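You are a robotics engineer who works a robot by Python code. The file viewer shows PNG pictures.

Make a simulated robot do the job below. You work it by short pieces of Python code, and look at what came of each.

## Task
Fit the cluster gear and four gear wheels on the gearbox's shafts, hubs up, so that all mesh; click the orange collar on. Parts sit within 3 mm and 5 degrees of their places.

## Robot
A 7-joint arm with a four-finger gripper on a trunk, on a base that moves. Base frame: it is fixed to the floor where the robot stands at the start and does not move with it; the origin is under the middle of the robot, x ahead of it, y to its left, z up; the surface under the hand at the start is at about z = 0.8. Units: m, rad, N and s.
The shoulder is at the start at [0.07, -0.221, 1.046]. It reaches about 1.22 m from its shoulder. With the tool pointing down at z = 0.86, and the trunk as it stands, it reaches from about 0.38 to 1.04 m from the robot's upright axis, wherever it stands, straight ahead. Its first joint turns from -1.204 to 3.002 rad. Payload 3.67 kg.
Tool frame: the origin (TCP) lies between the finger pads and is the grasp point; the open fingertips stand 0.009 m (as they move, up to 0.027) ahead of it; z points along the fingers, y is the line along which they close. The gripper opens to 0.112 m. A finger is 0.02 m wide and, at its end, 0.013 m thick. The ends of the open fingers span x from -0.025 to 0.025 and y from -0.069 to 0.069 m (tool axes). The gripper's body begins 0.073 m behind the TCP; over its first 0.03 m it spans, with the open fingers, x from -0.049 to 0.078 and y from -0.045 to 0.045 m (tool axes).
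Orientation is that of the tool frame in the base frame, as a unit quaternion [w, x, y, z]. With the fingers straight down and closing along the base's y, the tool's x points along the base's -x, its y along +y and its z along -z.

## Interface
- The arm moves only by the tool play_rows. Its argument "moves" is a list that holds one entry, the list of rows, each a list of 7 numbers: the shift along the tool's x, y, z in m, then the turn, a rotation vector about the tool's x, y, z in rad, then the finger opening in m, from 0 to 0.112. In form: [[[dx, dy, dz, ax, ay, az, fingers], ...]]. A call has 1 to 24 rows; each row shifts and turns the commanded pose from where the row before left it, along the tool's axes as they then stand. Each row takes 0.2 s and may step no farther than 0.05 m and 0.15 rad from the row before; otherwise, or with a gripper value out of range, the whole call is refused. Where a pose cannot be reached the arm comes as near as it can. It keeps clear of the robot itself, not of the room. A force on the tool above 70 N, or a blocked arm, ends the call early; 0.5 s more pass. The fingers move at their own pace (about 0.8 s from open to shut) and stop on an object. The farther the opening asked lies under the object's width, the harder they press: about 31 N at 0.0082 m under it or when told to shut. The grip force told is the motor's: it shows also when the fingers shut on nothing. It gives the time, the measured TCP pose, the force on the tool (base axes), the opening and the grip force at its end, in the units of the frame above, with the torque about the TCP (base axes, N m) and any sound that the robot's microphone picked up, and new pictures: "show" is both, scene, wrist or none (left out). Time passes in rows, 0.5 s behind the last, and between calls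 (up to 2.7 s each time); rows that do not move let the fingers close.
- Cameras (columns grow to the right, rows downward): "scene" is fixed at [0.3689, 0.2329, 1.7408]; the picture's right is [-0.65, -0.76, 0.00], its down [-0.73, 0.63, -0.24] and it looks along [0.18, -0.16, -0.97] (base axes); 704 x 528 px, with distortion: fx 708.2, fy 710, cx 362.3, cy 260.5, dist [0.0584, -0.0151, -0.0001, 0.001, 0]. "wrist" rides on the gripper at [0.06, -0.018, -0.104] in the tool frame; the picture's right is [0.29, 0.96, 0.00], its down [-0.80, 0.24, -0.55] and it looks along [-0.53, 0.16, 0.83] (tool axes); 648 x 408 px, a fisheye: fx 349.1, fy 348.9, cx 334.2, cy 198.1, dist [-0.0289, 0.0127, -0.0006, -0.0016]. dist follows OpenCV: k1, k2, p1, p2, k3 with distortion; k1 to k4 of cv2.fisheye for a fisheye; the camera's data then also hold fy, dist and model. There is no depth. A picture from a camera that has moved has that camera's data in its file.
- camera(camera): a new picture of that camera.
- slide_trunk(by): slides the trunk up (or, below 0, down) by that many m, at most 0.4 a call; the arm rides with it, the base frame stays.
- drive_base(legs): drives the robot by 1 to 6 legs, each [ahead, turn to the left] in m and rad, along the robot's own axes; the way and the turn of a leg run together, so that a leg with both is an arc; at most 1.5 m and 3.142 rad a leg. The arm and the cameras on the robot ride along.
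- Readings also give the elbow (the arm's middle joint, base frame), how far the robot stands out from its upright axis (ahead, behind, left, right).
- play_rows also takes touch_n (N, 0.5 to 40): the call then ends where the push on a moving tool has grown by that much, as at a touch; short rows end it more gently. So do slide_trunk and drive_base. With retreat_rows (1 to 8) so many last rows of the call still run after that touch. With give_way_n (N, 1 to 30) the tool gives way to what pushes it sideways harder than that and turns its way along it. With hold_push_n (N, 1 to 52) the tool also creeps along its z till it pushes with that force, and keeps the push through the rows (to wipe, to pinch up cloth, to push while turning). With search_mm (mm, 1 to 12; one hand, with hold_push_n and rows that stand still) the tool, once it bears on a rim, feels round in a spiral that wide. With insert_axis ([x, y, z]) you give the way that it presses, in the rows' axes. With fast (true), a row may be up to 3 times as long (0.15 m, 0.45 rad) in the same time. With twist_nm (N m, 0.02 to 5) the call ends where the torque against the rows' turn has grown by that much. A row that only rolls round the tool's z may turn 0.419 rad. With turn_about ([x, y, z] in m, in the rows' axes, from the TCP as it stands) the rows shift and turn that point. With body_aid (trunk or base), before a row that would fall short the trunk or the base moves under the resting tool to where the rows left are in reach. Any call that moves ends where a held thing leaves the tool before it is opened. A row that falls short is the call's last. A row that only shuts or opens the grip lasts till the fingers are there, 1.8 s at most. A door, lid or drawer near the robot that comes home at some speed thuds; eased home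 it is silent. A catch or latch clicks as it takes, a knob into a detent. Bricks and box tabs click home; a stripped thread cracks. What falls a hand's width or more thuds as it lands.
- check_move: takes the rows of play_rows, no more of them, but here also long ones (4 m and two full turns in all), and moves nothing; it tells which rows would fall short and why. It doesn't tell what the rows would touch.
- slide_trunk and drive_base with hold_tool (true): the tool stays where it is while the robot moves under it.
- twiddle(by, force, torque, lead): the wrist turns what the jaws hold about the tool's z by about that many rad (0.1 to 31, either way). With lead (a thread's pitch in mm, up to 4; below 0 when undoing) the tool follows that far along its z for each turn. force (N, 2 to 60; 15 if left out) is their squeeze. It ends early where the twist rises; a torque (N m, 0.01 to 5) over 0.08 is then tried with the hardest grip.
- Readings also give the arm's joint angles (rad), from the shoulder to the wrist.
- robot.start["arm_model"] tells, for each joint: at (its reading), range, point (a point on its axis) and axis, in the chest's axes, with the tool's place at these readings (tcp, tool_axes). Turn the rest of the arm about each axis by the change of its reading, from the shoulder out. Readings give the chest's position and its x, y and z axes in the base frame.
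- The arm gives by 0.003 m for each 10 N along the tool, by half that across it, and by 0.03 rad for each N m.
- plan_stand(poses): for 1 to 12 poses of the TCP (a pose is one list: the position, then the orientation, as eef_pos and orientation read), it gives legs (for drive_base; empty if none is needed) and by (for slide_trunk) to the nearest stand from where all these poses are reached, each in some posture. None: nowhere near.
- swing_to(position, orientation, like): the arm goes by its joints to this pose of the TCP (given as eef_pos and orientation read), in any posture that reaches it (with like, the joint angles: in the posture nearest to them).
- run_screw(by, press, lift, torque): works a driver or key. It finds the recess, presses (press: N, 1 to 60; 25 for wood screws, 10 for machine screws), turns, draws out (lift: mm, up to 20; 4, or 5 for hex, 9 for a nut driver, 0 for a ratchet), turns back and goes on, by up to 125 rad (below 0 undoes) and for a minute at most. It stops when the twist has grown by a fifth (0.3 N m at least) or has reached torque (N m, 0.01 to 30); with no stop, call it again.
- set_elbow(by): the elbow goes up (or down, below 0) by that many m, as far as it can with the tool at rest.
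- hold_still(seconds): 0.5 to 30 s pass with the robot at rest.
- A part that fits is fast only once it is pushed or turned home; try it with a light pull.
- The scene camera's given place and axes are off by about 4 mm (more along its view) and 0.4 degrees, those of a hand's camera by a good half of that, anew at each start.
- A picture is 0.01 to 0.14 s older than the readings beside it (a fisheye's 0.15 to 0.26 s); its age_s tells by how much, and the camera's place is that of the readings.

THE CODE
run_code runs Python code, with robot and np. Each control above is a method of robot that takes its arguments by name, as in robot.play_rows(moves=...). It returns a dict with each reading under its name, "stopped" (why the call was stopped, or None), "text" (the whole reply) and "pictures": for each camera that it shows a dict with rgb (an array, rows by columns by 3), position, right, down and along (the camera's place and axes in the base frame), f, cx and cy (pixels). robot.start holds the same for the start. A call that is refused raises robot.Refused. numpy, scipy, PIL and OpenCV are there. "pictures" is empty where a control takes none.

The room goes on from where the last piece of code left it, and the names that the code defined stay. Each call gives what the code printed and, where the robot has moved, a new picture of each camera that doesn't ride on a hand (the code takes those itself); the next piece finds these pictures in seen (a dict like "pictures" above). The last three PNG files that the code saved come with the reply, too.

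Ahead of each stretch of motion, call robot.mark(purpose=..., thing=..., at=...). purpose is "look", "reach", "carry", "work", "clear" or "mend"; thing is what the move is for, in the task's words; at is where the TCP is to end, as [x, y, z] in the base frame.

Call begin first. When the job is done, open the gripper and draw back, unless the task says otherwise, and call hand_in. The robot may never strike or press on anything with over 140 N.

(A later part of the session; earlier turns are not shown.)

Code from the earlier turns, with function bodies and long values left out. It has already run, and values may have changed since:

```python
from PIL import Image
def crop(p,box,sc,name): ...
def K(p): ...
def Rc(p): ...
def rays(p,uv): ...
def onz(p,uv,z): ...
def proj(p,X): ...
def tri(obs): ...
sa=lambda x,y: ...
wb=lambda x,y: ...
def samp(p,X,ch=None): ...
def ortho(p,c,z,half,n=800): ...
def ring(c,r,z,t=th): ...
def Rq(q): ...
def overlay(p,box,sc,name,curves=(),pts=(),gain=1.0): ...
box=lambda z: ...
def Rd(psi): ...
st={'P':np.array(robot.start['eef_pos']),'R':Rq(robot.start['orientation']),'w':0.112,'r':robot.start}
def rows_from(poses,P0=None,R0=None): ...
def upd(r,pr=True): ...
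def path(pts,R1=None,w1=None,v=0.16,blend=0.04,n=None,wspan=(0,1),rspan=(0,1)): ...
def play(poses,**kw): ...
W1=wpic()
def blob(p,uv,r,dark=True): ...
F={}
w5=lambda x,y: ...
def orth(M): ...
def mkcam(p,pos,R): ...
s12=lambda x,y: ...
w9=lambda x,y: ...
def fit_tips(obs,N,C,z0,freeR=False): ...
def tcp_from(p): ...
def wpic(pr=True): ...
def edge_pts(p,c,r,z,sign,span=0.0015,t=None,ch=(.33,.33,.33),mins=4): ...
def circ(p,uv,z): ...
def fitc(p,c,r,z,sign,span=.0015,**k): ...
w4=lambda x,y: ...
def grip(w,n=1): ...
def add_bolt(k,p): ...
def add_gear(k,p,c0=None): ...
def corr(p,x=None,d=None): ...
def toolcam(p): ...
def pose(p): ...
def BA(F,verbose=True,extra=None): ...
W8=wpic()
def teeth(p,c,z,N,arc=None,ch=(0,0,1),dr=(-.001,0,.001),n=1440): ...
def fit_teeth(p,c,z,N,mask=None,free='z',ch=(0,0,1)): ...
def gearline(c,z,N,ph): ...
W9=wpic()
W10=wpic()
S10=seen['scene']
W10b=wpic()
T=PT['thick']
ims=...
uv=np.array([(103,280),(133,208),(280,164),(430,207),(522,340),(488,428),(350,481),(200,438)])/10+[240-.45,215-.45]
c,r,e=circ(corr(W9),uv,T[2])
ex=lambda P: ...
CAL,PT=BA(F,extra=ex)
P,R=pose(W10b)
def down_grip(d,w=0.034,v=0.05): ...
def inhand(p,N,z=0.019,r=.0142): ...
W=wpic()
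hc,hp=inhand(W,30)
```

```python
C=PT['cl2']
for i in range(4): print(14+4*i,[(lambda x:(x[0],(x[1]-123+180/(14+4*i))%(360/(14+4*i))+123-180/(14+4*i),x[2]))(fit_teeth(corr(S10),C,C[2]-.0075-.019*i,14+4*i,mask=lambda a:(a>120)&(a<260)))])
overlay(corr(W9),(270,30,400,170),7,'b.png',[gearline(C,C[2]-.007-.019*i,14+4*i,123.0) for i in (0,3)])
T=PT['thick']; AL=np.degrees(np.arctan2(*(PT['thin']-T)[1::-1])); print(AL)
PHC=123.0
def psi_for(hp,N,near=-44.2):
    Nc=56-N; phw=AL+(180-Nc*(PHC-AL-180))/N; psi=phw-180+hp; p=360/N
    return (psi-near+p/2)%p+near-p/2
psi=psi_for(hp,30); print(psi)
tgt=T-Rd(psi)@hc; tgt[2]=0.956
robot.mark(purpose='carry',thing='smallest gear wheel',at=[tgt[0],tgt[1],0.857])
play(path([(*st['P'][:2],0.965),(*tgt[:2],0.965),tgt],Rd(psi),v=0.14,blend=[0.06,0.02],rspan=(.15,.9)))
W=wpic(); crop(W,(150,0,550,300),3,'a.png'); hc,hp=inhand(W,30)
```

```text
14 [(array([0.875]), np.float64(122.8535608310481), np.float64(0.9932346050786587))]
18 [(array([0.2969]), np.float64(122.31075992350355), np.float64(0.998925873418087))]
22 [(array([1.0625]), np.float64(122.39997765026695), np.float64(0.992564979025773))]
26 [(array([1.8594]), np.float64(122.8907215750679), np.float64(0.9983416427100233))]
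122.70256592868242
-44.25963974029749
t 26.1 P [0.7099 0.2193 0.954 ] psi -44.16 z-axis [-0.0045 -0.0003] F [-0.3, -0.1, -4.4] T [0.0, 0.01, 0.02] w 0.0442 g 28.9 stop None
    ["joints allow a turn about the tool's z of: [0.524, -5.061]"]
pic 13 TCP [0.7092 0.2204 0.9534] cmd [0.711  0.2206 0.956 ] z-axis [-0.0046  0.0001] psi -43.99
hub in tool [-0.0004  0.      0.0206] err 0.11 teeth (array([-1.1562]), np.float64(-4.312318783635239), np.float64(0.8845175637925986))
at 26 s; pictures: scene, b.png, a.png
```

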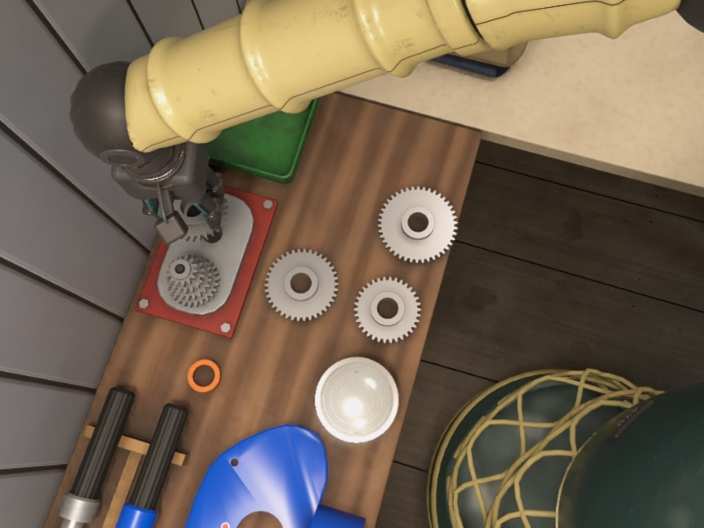

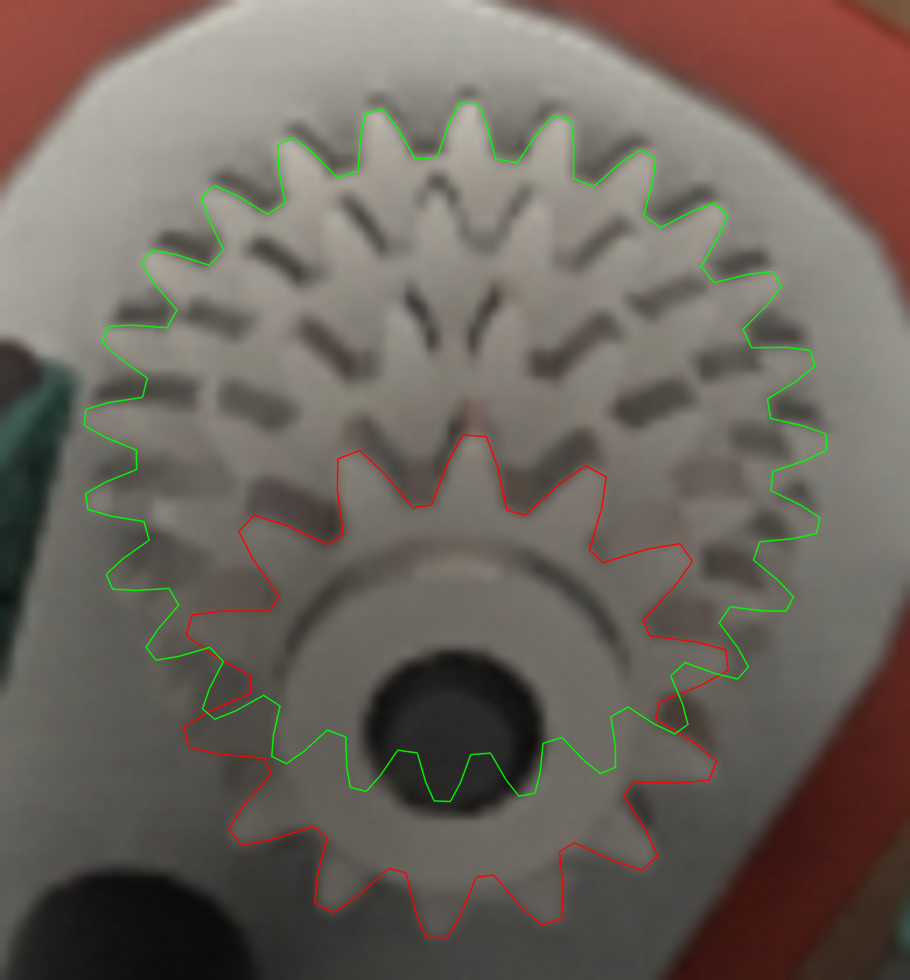

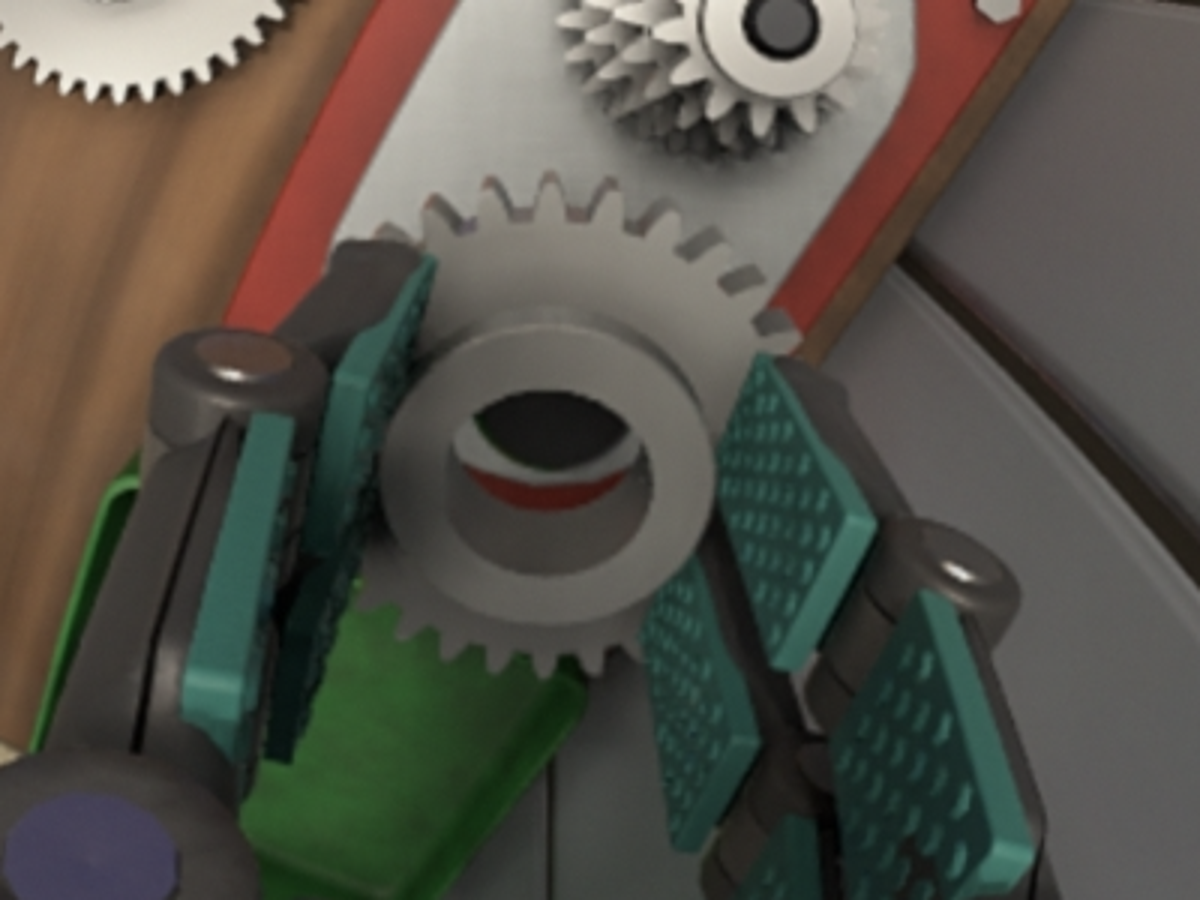

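```python
def align(W,hc):
    W.pop('d',None); c,r,e=fitc(corr(W),PT['cl2'],.0062,PT['cl2'][2],1,.002,t=np.radians(np.linspace(180,450,60)))
    W['d']=np.r_[PT['cl2']-c,0,0,0]; P,R=pose(W); b=P+R@(hc+[0,0,.019])
    print('cluster seen',c,round(r,5),round(e,2),'bore bottom',b,'shaft-bore',PT['thick']-b,'cmd-true',st['P']-P); return PT['thick']-b,b
hc=np.array([0,-.0002,.0203])
d,b=align(W,hc)
overlay(corr(W),(280,100,390,210),9,'a.png',[ring(PT['thick'],.0118,PT['thick'][2]),ring(PT['thick'],.0138,PT['thick'][2]-.002),ring(b,.0142,b[2])],gain=1.5)
```

```text
cluster seen [0.6712 0.2795 0.8934] 0.00609 0.06 bore bottom [0.7107 0.2202 0.9141] shaft-bore [ 0.      0.0003 -0.0079] cmd-true [-0.      0.0003  0.0026]
at 26 s; pictures: a.png
```

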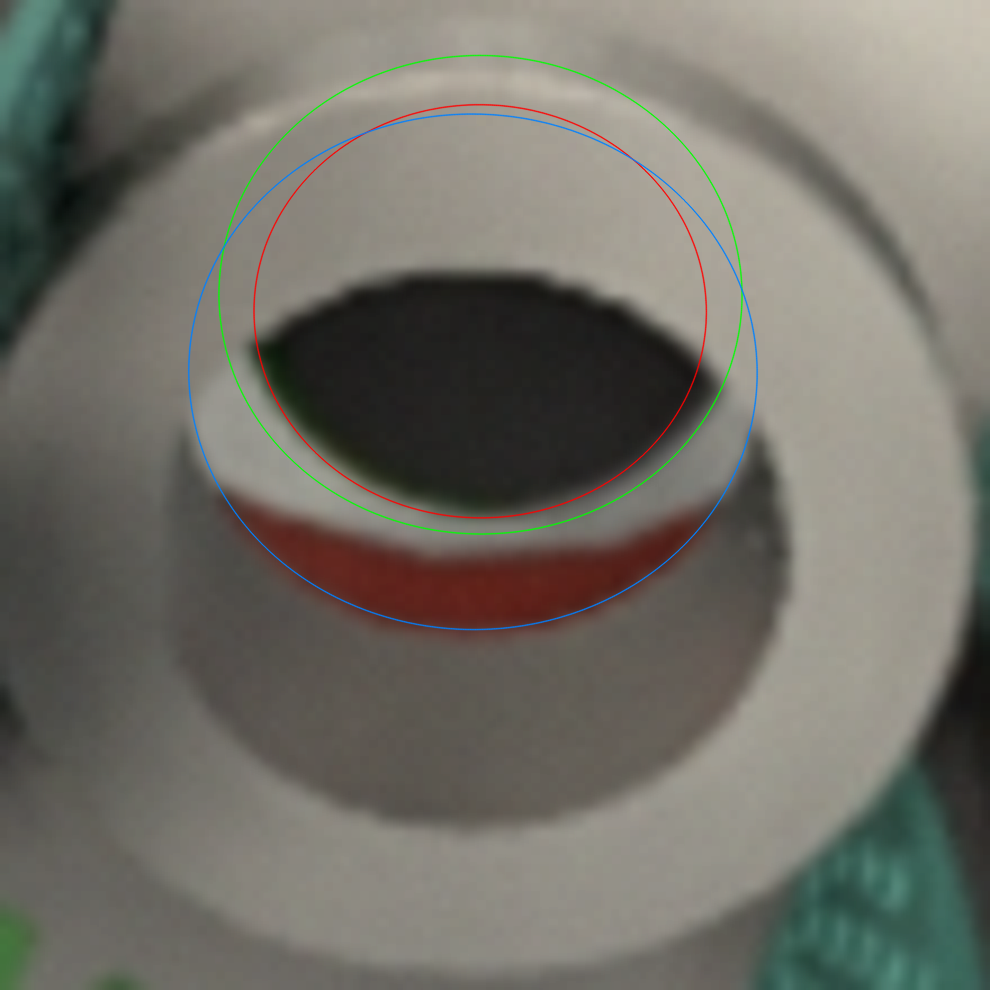

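```python
def lower(dxy,z1,touch=6,step=0.005):
    P0=st['P'].copy();R0=st['R'].copy(); n=int(np.ceil((P0[2]-z1)/step))
    poses=[(np.array([P0[0]+dxy[0],P0[1]+dxy[1],z]),R0,st['w']) for z in np.linspace(P0[2],z1,n+1)[1:]]
    r=play(poses,touch_n=touch)
    st['P']=np.array([*poses[-1][0][:2],st['Pm'][2] if r['stopped'] else z1]); st['R']=R0; return r
lower([0,0.0003],0.851)
W=wpic(); crop(W,(150,0,550,300),3,'a.png')
```

```text
t 28.9 P [0.7101 0.2208 0.9049] psi -44.16 z-axis [-0.0015 -0.0037] F [1.6, -1.5, -3.3] T [-0.07, -0.06, 0.03] w 0.0442 g 29.1 stop stopped in row 12: the force on the tool changed by as much as was asked; the commanded pose now lies on the row's line, as far along as the tool got
    ["joints allow a turn about the tool's z of: [0.524, -5.061]", "stopped in row 12: the force on the tool changed by as much as was asked; the commanded pose now lies on the row's line, as far along as the tool got"]
pic 14 TCP [0.7096 0.2211 0.9056] cmd [0.711  0.2209 0.9049] z-axis [-0.0023 -0.0017] psi -44.18
at 29 s; pictures: scene, a.png
```

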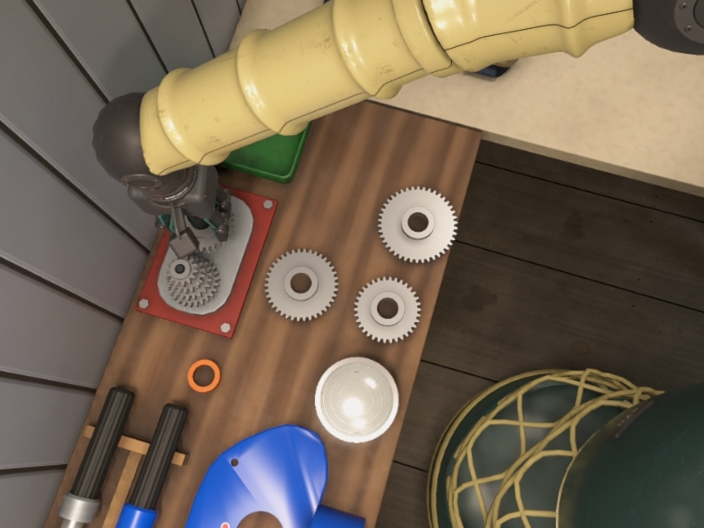

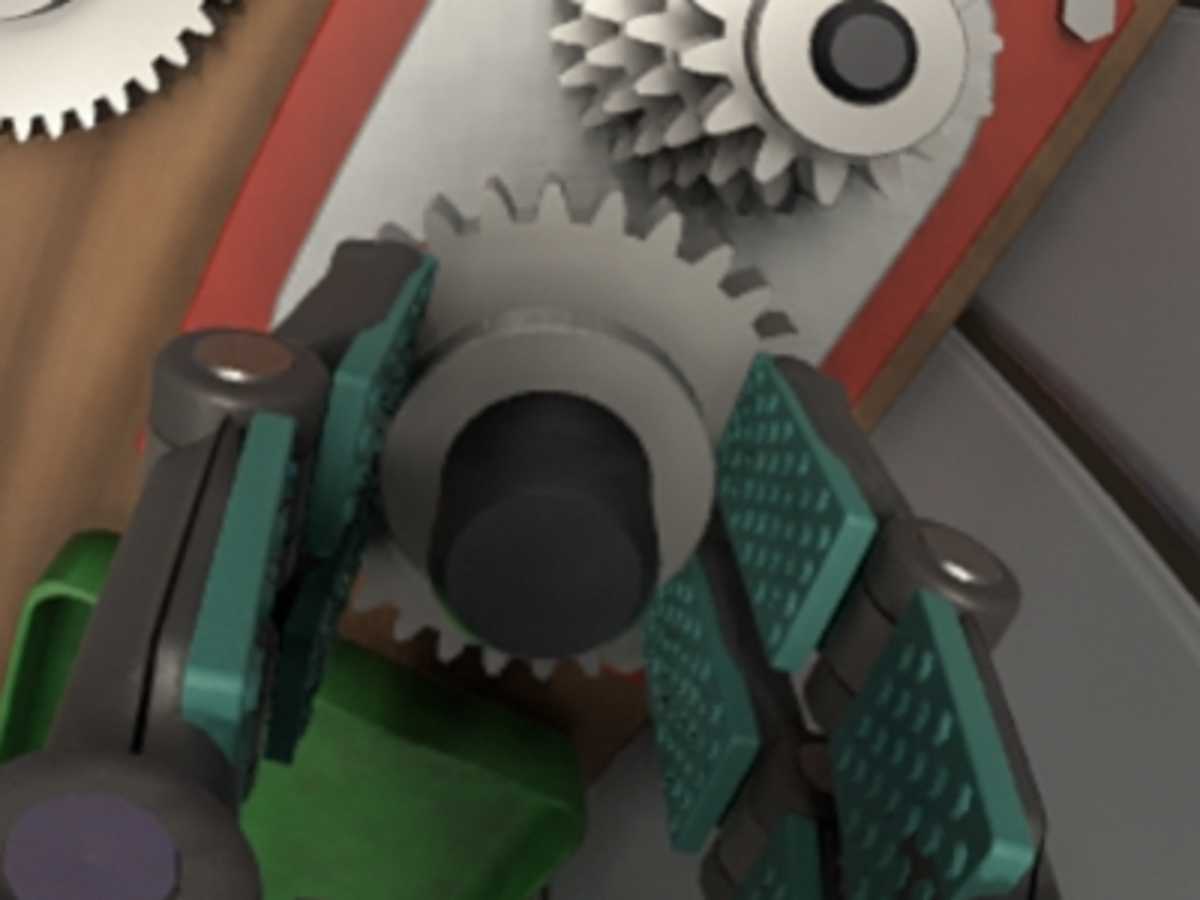

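```python
d,b=align(W,hc)
lower([0.0003,-0.0003],0.851,touch=10)
W=wpic(); crop(W,(150,0,550,300),3,'a.png')
```

```text
cluster seen [0.6727 0.2794 0.8934] 0.00626 0.0 bore bottom [0.7096 0.2209 0.8663] shaft-bore [ 0.001  -0.0004  0.0399] cmd-true [ 0.0011 -0.0002 -0.0007]
t 31.8 P [0.7103 0.2207 0.8585] psi -44.16 z-axis [0. 0.] F [-0.5, -0.3, -2.2] T [0.05, -0.08, 0.0] w 0.0442 g 29.1 stop stopped in row 11: the force on the tool changed by as much as was asked; the commanded pose now lies on the row's line, as far along as the tool got
    ["joints allow a turn about the tool's z of: [0.349, -5.061]", "stopped in row 11: the force on the tool changed by as much as was asked; the commanded pose now lies on the row's line, as far along as the tool got"]
pic 15 TCP [0.7102 0.2219 0.8582] cmd [0.7113 0.2206 0.8585] z-axis [0.001  0.0023] psi -44.08
at 32 s; pictures: scene, a.png
```

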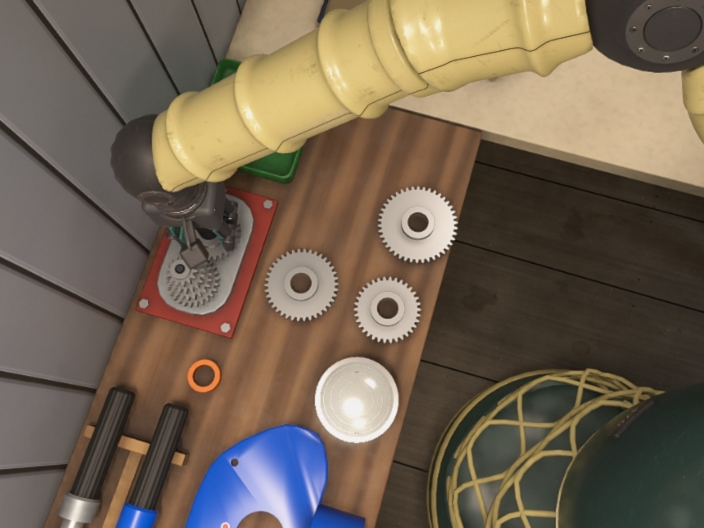

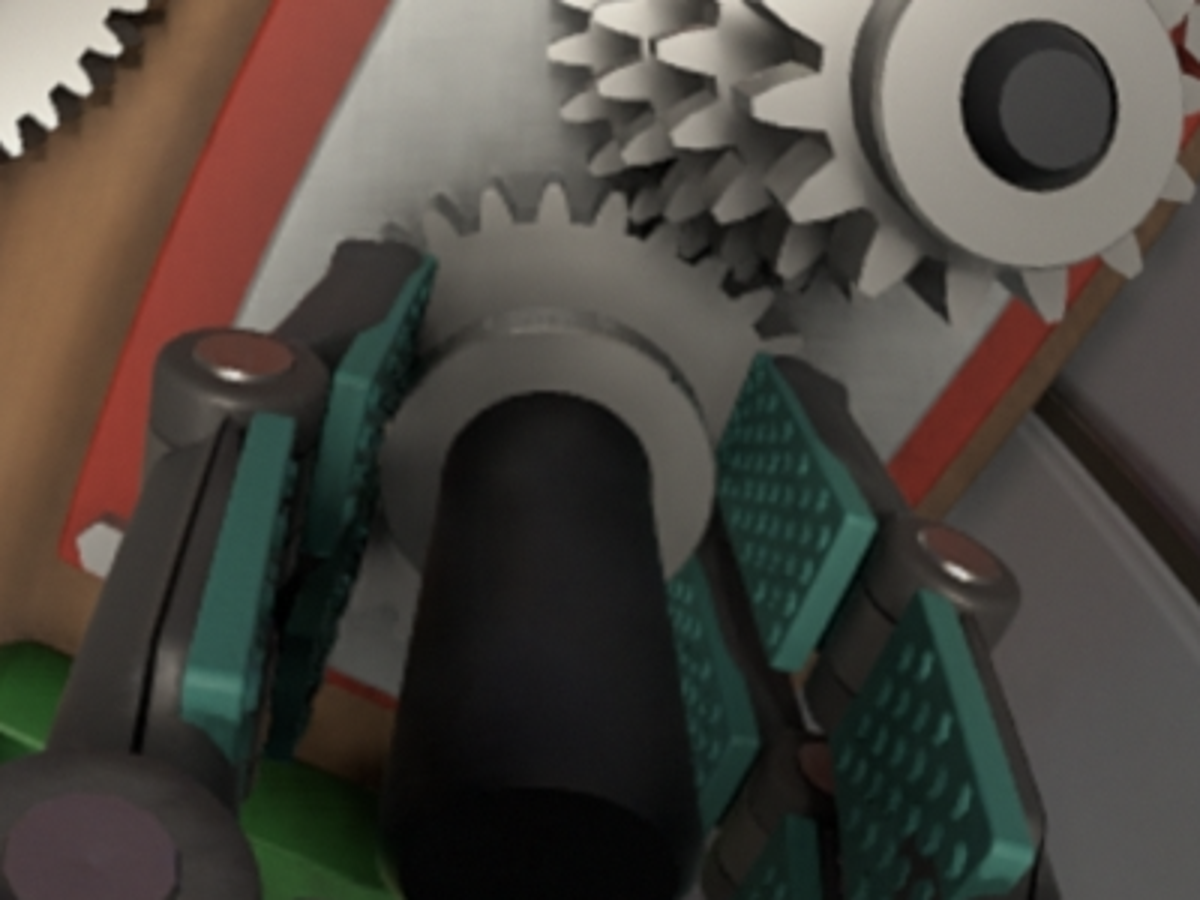

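```python
PLACE=st['P'].copy()
def release(thing,z=0.945,w=0.057):
    robot.mark(purpose='clear',thing=thing,at=[*st['P'][:2],z])
    op=[(st['P'],st['R'],w)]*2; st['w']=w
    return play(op+path([(*st['P'][:2],z)],v=0.14))
release('smallest gear wheel')
W=wpic(); crop(W,(150,0,550,300),3,'a.png')
g=PT['g2']+[0.0006,0.0006,0]
robot.mark(purpose='reach',thing='second gear wheel',at=[g[0],g[1],0.8355])
play(path([(g[0],g[1],0.95),(g[0],g[1],0.8358)],Rd(-48.5),0.060,v=0.16,blend=0.1,rspan=(0,.8),wspan=(0,.5)))
W=wpic(); crop(W,(180,0,500,320),3,'b.png'); hc,hp=inhand(W,34)
```

```text
t 34.5 P [0.7111 0.2209 0.9441] psi -44.16 z-axis [0. 0.] F [0.8, 0.3, -1.0] T [0.01, -0.02, -0.01] w 0.0566 g 0.0 stop None
    ["joints allow a turn about the tool's z of: [0.349, -5.061]"]
pic 16 TCP [0.7105 0.2205 0.9447] cmd [0.7113 0.2206 0.945 ] z-axis [-0.0006  0.0008] psi -44.19
t 37.7 P [0.4799 0.1072 0.8357] psi -48.16 z-axis [0.0045 0.0002] F [0.5, -0.8, 2.2] T [-0.03, 0.11, 0.05] w 0.0595 g 0.2 stop None
    ["joints allow a turn about the tool's z of: [0.349, -5.585]"]
pic 17 TCP [0.4804 0.1074 0.8355] cmd [0.4814 0.1076 0.8358] z-axis [ 0.0025 -0.0011] psi -48.33
hub in tool [-0.0005 -0.0005  0.0197] err 0.05 teeth (array([0.0312]), np.float64(-2.346221492721643), np.float64(0.9998177987136473))
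at 38 s; pictures: scene, a.png, b.png
```

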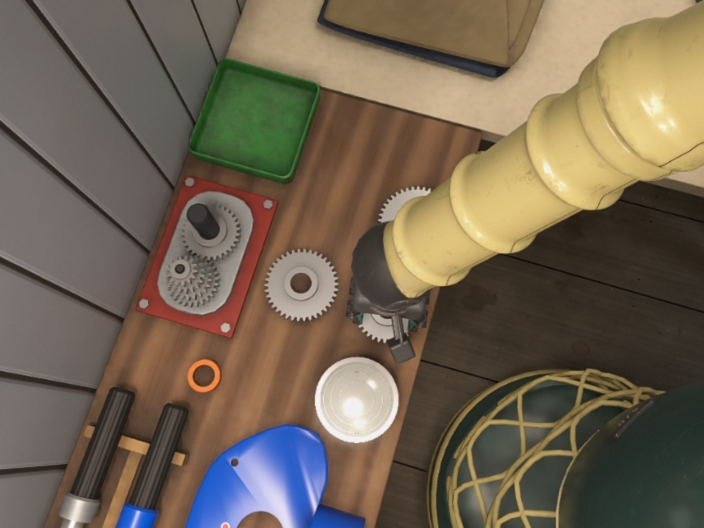

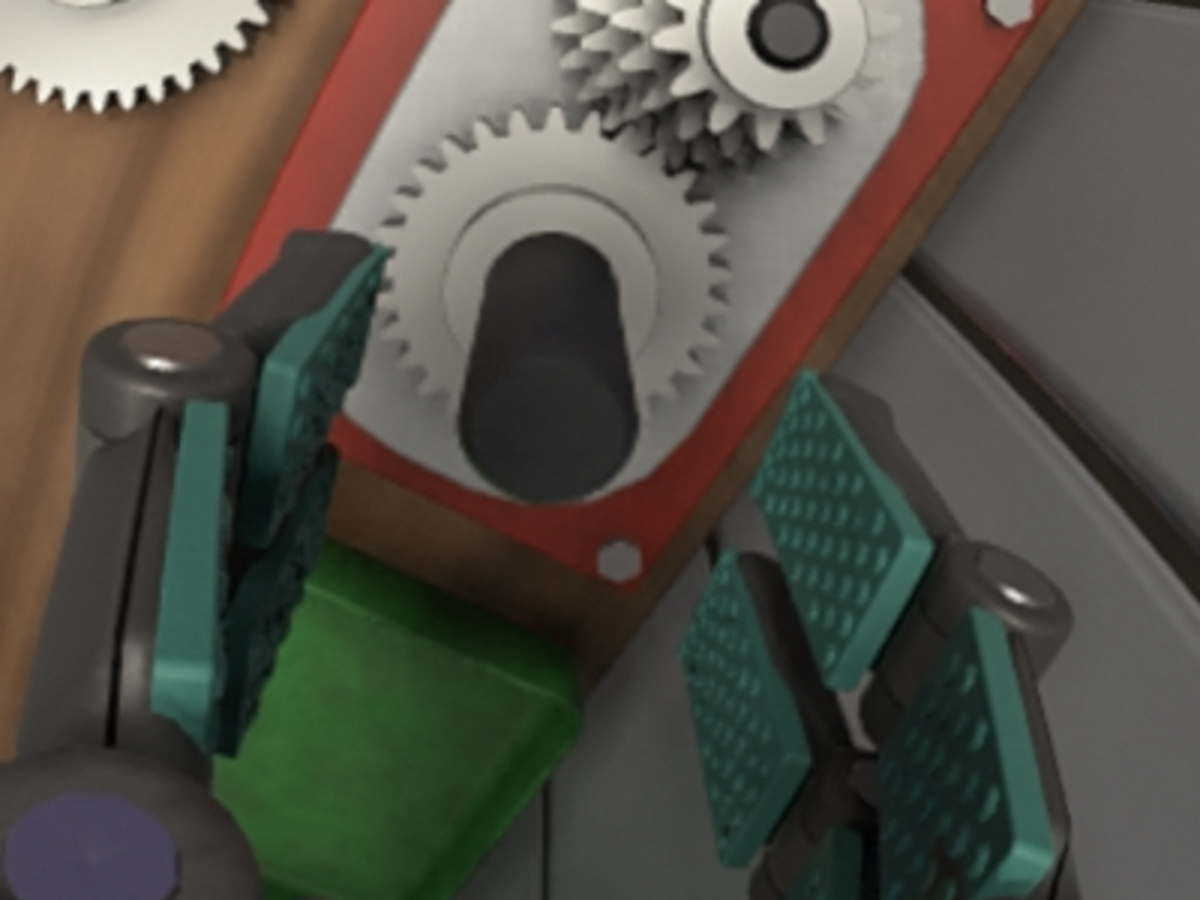

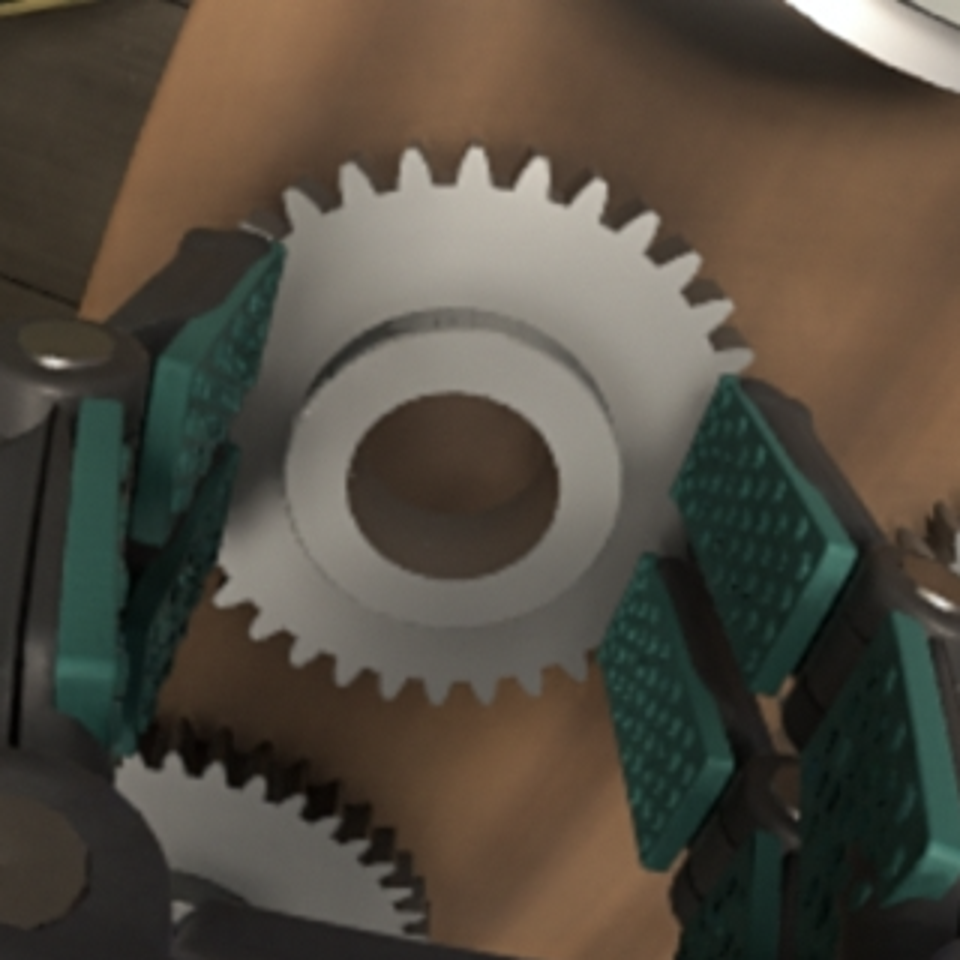

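```python
def cluster_phase(S,near=123):
    C=PT['cl2']; o=[]
    for i in range(4):
        N=14+4*i; x=fit_teeth(corr(S),C,C[2]-.0068-.019*i,N,mask=lambda a:(a>110)&(a<250)); o.append(((x[1]-near+180/N)%(360/N)+near-180/N,x[0][0],x[2]))
    o=np.array(o); print('cluster phase',o.T); return np.median(o[:,0])
PHC=cluster_phase(seen['scene'])+0.3
print('g1',fit_teeth(corr(seen['scene']),PT['thick'],.829,30,mask=lambda a:(a>170)&(a<300)))
grip(0.034,2)
W=wpic(); hc,hp=inhand(W,34)
def carry(N,thing,zend):
    assert 0.042<st['r']['width']<0.047 and np.abs(hc[:2]).max()<.002
    psi=psi_for(hp,N); print('psi',psi); assert -52<psi<-37
    tgt=PT['thick']+[0.0004,0,0]-Rd(psi)@hc; tgt[2]=0.958
    robot.mark(purpose='carry',thing=thing,at=[tgt[0],tgt[1],zend])
    play(path([(*st['P'][:2],0.967),(*tgt[:2],0.967),tgt],Rd(psi),v=0.15,blend=[0.065,0.02],rspan=(.15,.9)))
carry(34,'second gear wheel',0.877)
W=wpic(); d,b=align(W,hc)
overlay(corr(W),(150,0,550,300),3,'a.png',[ring(PT['thick'],.0118,PT['thick'][2]),ring(b,.0142,b[2])])
```

```text
cluster phase [[123.5094 122.7423 122.9001 123.195 ]
 [  0.5625  -0.0938   0.6406   1.2188]
 [  0.9985   0.9973   0.9962   0.9995]]
g1 (array([3.2188]), np.float64(-5.933997285951764), np.float64(0.9728206158399766))
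t 38.5 P [0.4804 0.1075 0.8371] psi -48.16 z-axis [0.0008 0.0018] F [0.1, 1.0, 6.1] T [-0.19, 0.18, 0.01] w 0.0433 g 29.0 stop None
    ['mean force: [-0.61, -0.39, 5.15]', "joints allow a turn about the tool's z of: [0.349, -5.585]"]
pic 18 TCP [0.4823 0.1085 0.8366] cmd [0.4814 0.1076 0.8358] z-axis [-0.0001  0.0012] psi -48.27
hub in tool [-0.0002 -0.0001  0.0203] err 0.08 teeth (array([0.0469]), np.float64(-2.435118355043435), np.float64(0.9999077421592663))
psi -44.26751845549798
t 42.2 P [0.7109 0.2218 0.9577] psi -44.31 z-axis [-0.0034 -0.003 ] F [-0.2, 0.6, -3.4] T [0.01, 0.02, 0.0] w 0.0433 g 28.1 stop None
    ["joints allow a turn about the tool's z of: [0.524, -5.061]"]
pic 19 TCP [0.7092 0.2221 0.9564] cmd [0.711  0.2207 0.958 ] z-axis [-0.0034 -0.0007] psi -44.47
cluster seen [0.6726 0.2797 0.8934] 0.00618 0.06 bore bottom [0.7095 0.2215 0.9172] shaft-bore [ 0.0011 -0.001  -0.011 ] cmd-true [ 0.0014 -0.001   0.0016]
at 42 s; pictures: scene, a.png
```

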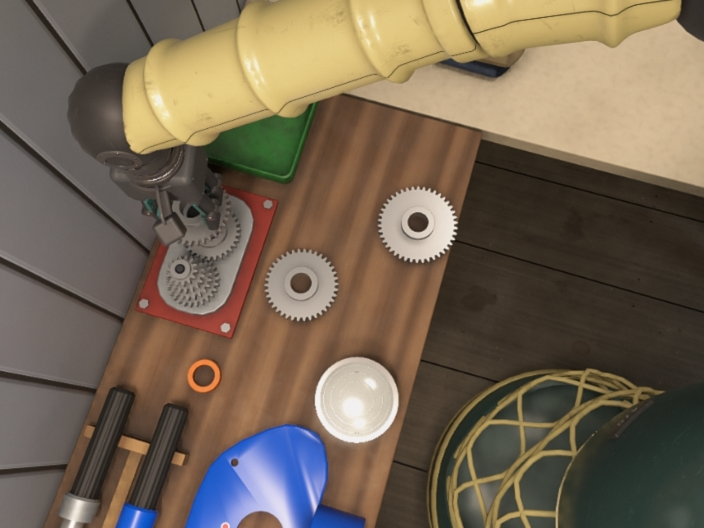

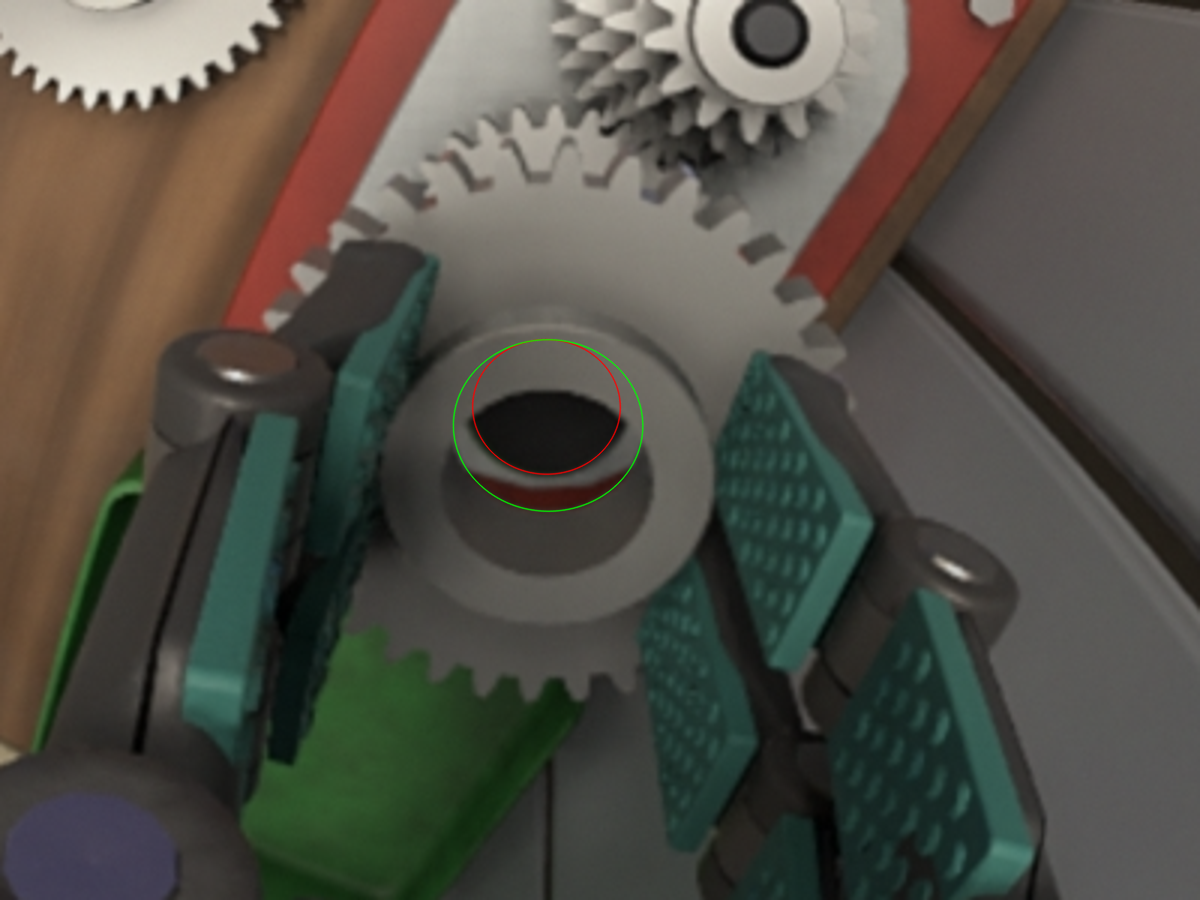

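```python
lower([0.0008,-0.0005],0.870,touch=10)
W=wpic(); crop(W,(150,0,550,300),3,'a.png')
```

```text
t 46.4 P [0.7114 0.2197 0.8776] psi -44.31 z-axis [-0.0034 -0.003 ] F [-1.9, -0.2, -1.9] T [0.03, -0.02, 0.02] w 0.0433 g 28.9 stop stopped in row 18: the force on the tool changed by as much as was asked; the commanded pose now lies on the row's line, as far along as the tool got
    ["joints allow a turn about the tool's z of: [0.349, -5.061]", "stopped in row 18: the force on the tool changed by as much as was asked; the commanded pose now lies on the row's line, as far along as the tool got"]
pic 20 TCP [0.7107 0.2208 0.8783] cmd [0.7118 0.2202 0.8776] z-axis [-0.0014 -0.0013] psi -44.41
at 46 s; pictures: scene, a.png
```

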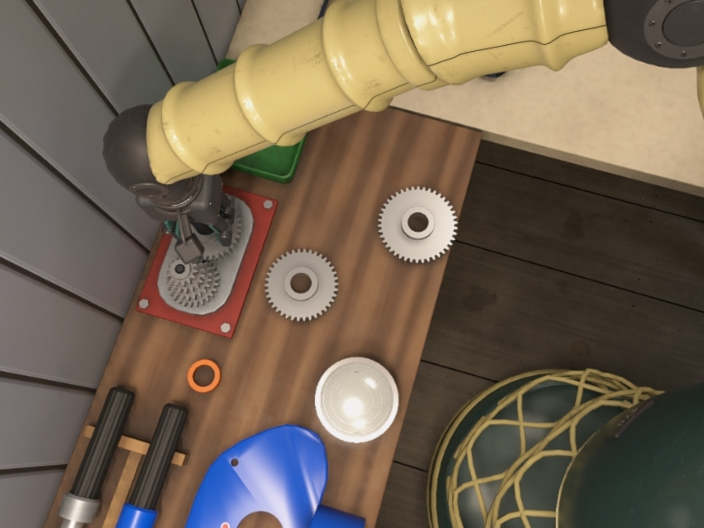

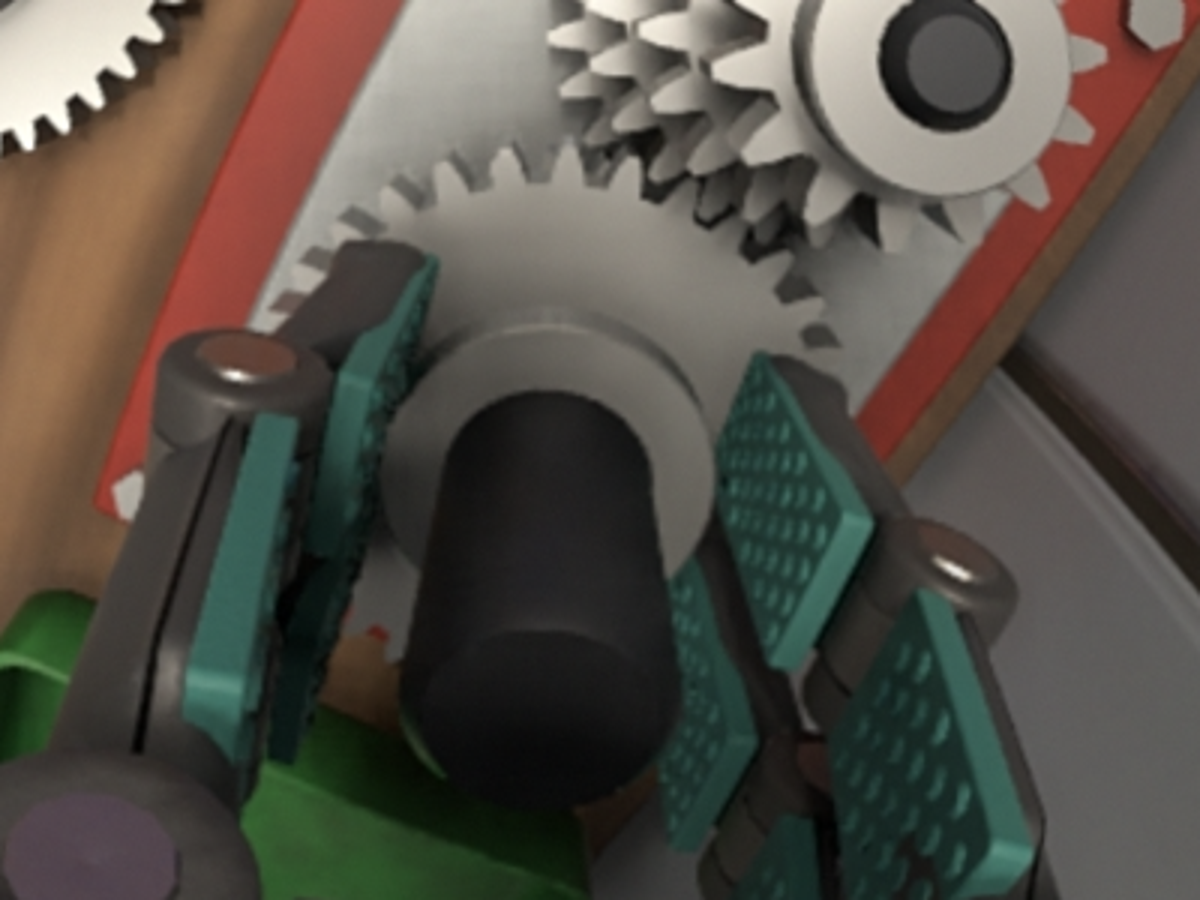

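```python
release('second gear wheel')
W=wpic(); crop(W,(150,0,550,300),3,'a.png')
g=PT['g3']+[0.0006,0.0006,0]
robot.mark(purpose='reach',thing='third gear wheel',at=[g[0],g[1],0.836])
play(path([(g[0],g[1],0.95),(g[0],g[1],0.8363)],Rd(-45.2),0.060,v=0.14,blend=0.06,rspan=(0,.8),wspan=(0,.5)))
W=wpic(); crop(W,(180,0,500,320),3,'b.png'); hc,hp=inhand(W,38)
```

```text
t 48.3 P [0.7113 0.2198 0.9457] psi -44.31 z-axis [-0.0015 -0.0037] F [-0.2, -0.7, 0.2] T [-0.03, 0.01, -0.02] w 0.0571 g 0.1 stop None
    ["joints allow a turn about the tool's z of: [0.349, -5.061]"]
pic 21 TCP [0.7095 0.2203 0.9447] cmd [0.7118 0.2202 0.945 ] z-axis [-0.0022 -0.0012] psi -44.46
t 50.9 P [0.5794 0.1732 0.8373] psi -45.18 z-axis [ 0.0011 -0.0026] F [0.5, 0.6, -0.8] T [-0.02, -0.05, 0.0] w 0.06 g 0.0 stop None
    ["joints allow a turn about the tool's z of: [0.175, -5.411]"]
pic 22 TCP [0.5792 0.1737 0.8374] cmd [0.5816 0.1733 0.8363] z-axis [0.0022 0.0008] psi -45.22
hub in tool [-0.0012 -0.0005  0.0196] err 0.05 teeth (array([0.0625]), np.float64(-0.9113915934947893), np.float64(0.9999182646293013))
at 51 s; pictures: scene, a.png, b.png
```

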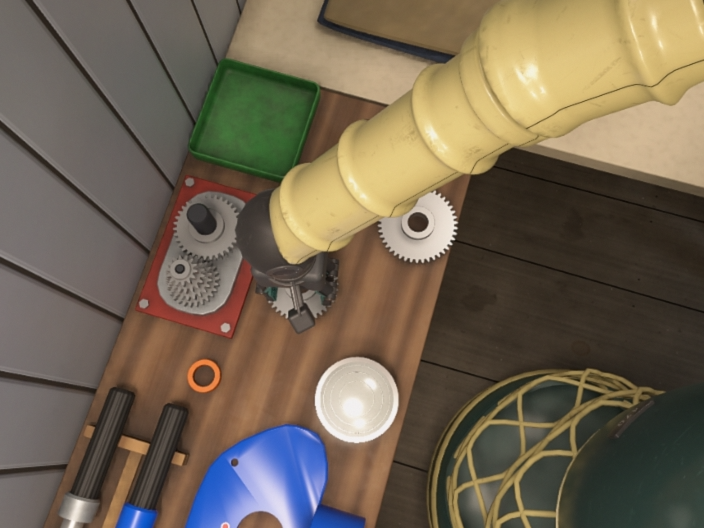

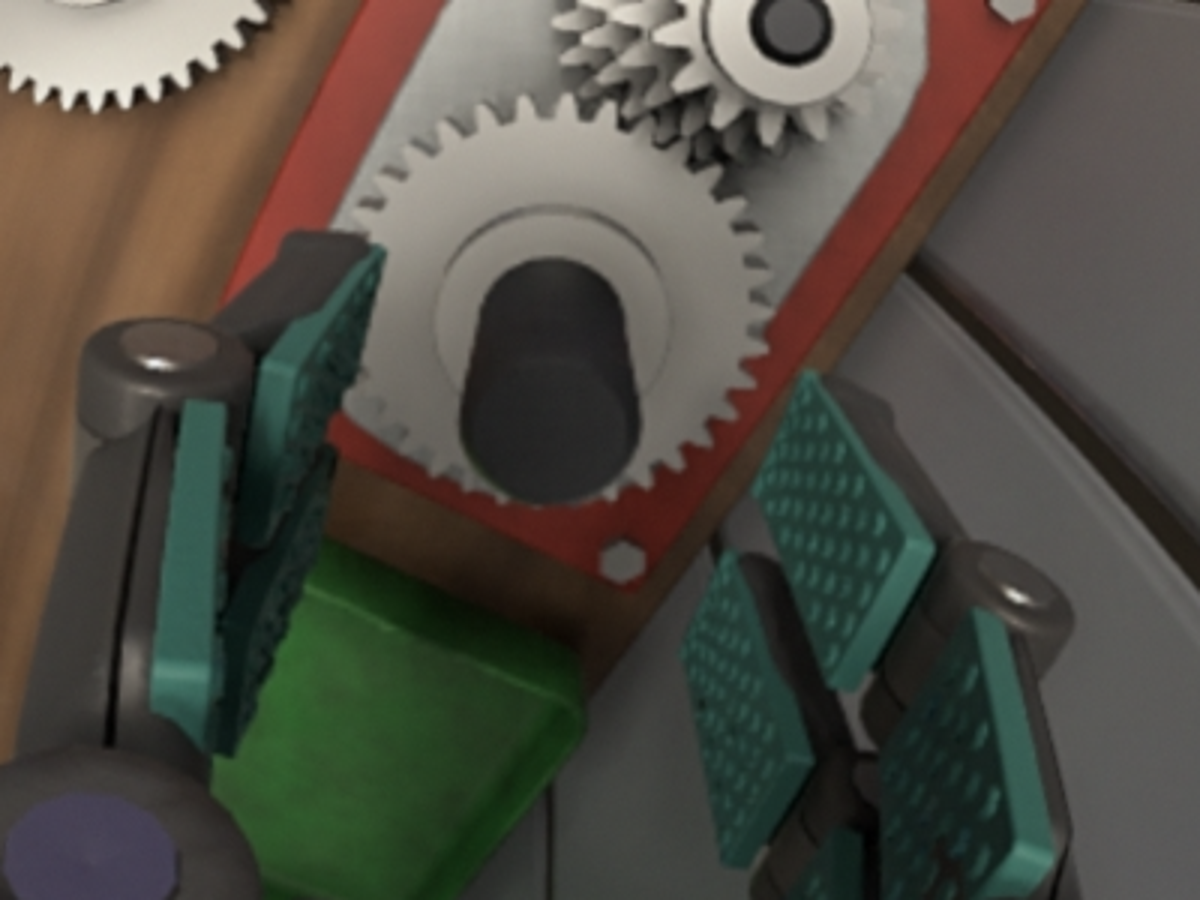

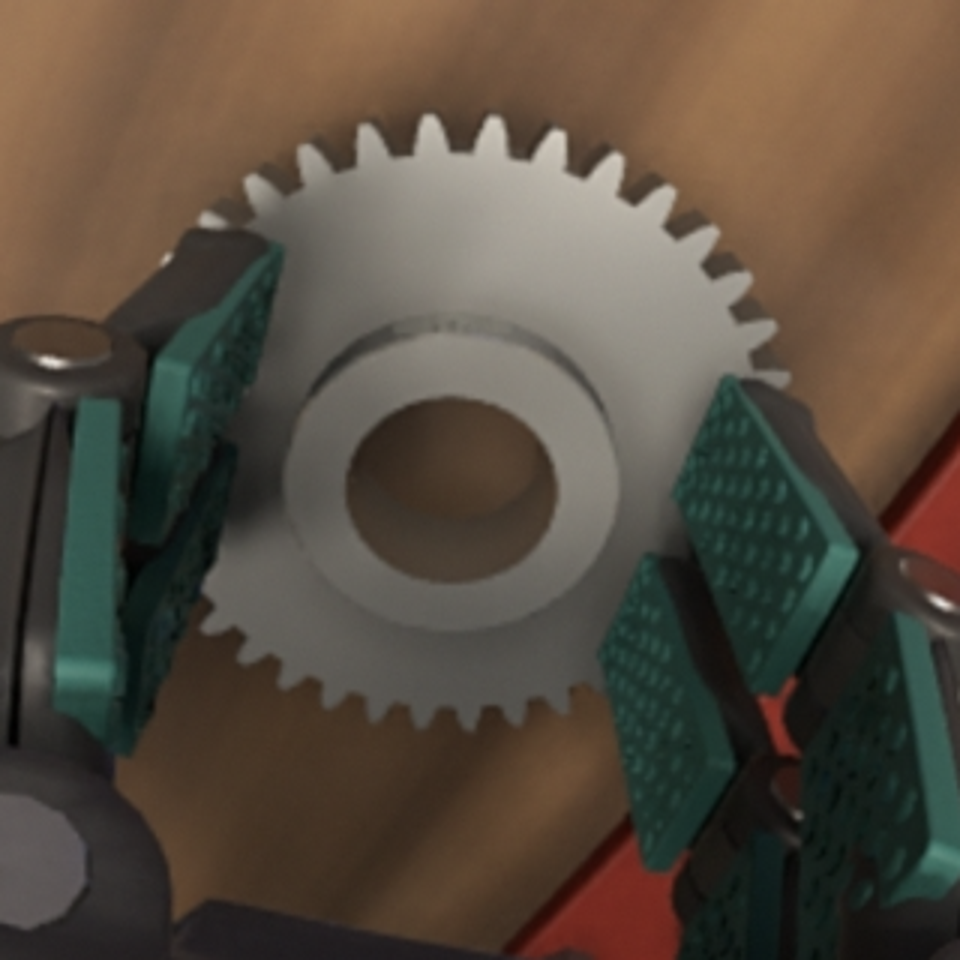

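```python
PHC=cluster_phase(seen['scene'])+0.3
play([(st['P']+[0.0003,-0.0008,0.0003],st['R'],0.034)]*2)
W=wpic(); hc,hp=inhand(W,38)
carry(38,'third gear wheel',0.897)
W=wpic(); d,b=align(W,hc)
overlay(corr(W),(150,0,550,300),3,'a.png',[ring(PT['thick'],.0118,PT['thick'][2]),ring(b,.0142,b[2])])
```

```text
cluster phase [[123.3662 122.7202 122.8531 123.1865]
 [  0.5     -0.0625   0.625    1.2344]
 [  0.9989   0.9975   0.9967   0.9995]]
t 51.9 P [0.5801 0.1722 0.8367] psi -45.18 z-axis [0. 0.] F [-0.8, 0.6, 1.2] T [0.05, 0.04, 0.1] w 0.0441 g 30.4 stop None
    ["joints allow a turn about the tool's z of: [0.175, -5.411]"]
pic 23 TCP [0.5791 0.1737 0.8364] cmd [0.5819 0.1725 0.8366] z-axis [0.0005 0.0027] psi -45.25
hub in tool [-0.0006  0.      0.0199] err 0.05 teeth (array([0.125]), np.float64(0.3862531403196481), np.float64(0.9998962176689347))
psi -42.993039419166955
t 54.7 P [0.7094 0.2197 0.9566] psi -43.18 z-axis [0.0026 0.0011] F [0.3, -0.9, -5.0] T [-0.02, 0.01, 0.03] w 0.0441 g 29.2 stop None
    ["joints allow a turn about the tool's z of: [0.524, -5.061]"]
pic 24 TCP [0.7082 0.2201 0.9563] cmd [0.7106 0.2209 0.958 ] z-axis [0.0009 0.0037] psi -43.13
cluster seen [0.6722 0.2788 0.8934] 0.0062 0.06 bore bottom [0.7095 0.2205 0.9174] shaft-bore [ 0.0012 -0.     -0.0112] cmd-true [0.0016 0.0001 0.0017]
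at 55 s; pictures: scene, a.png
```

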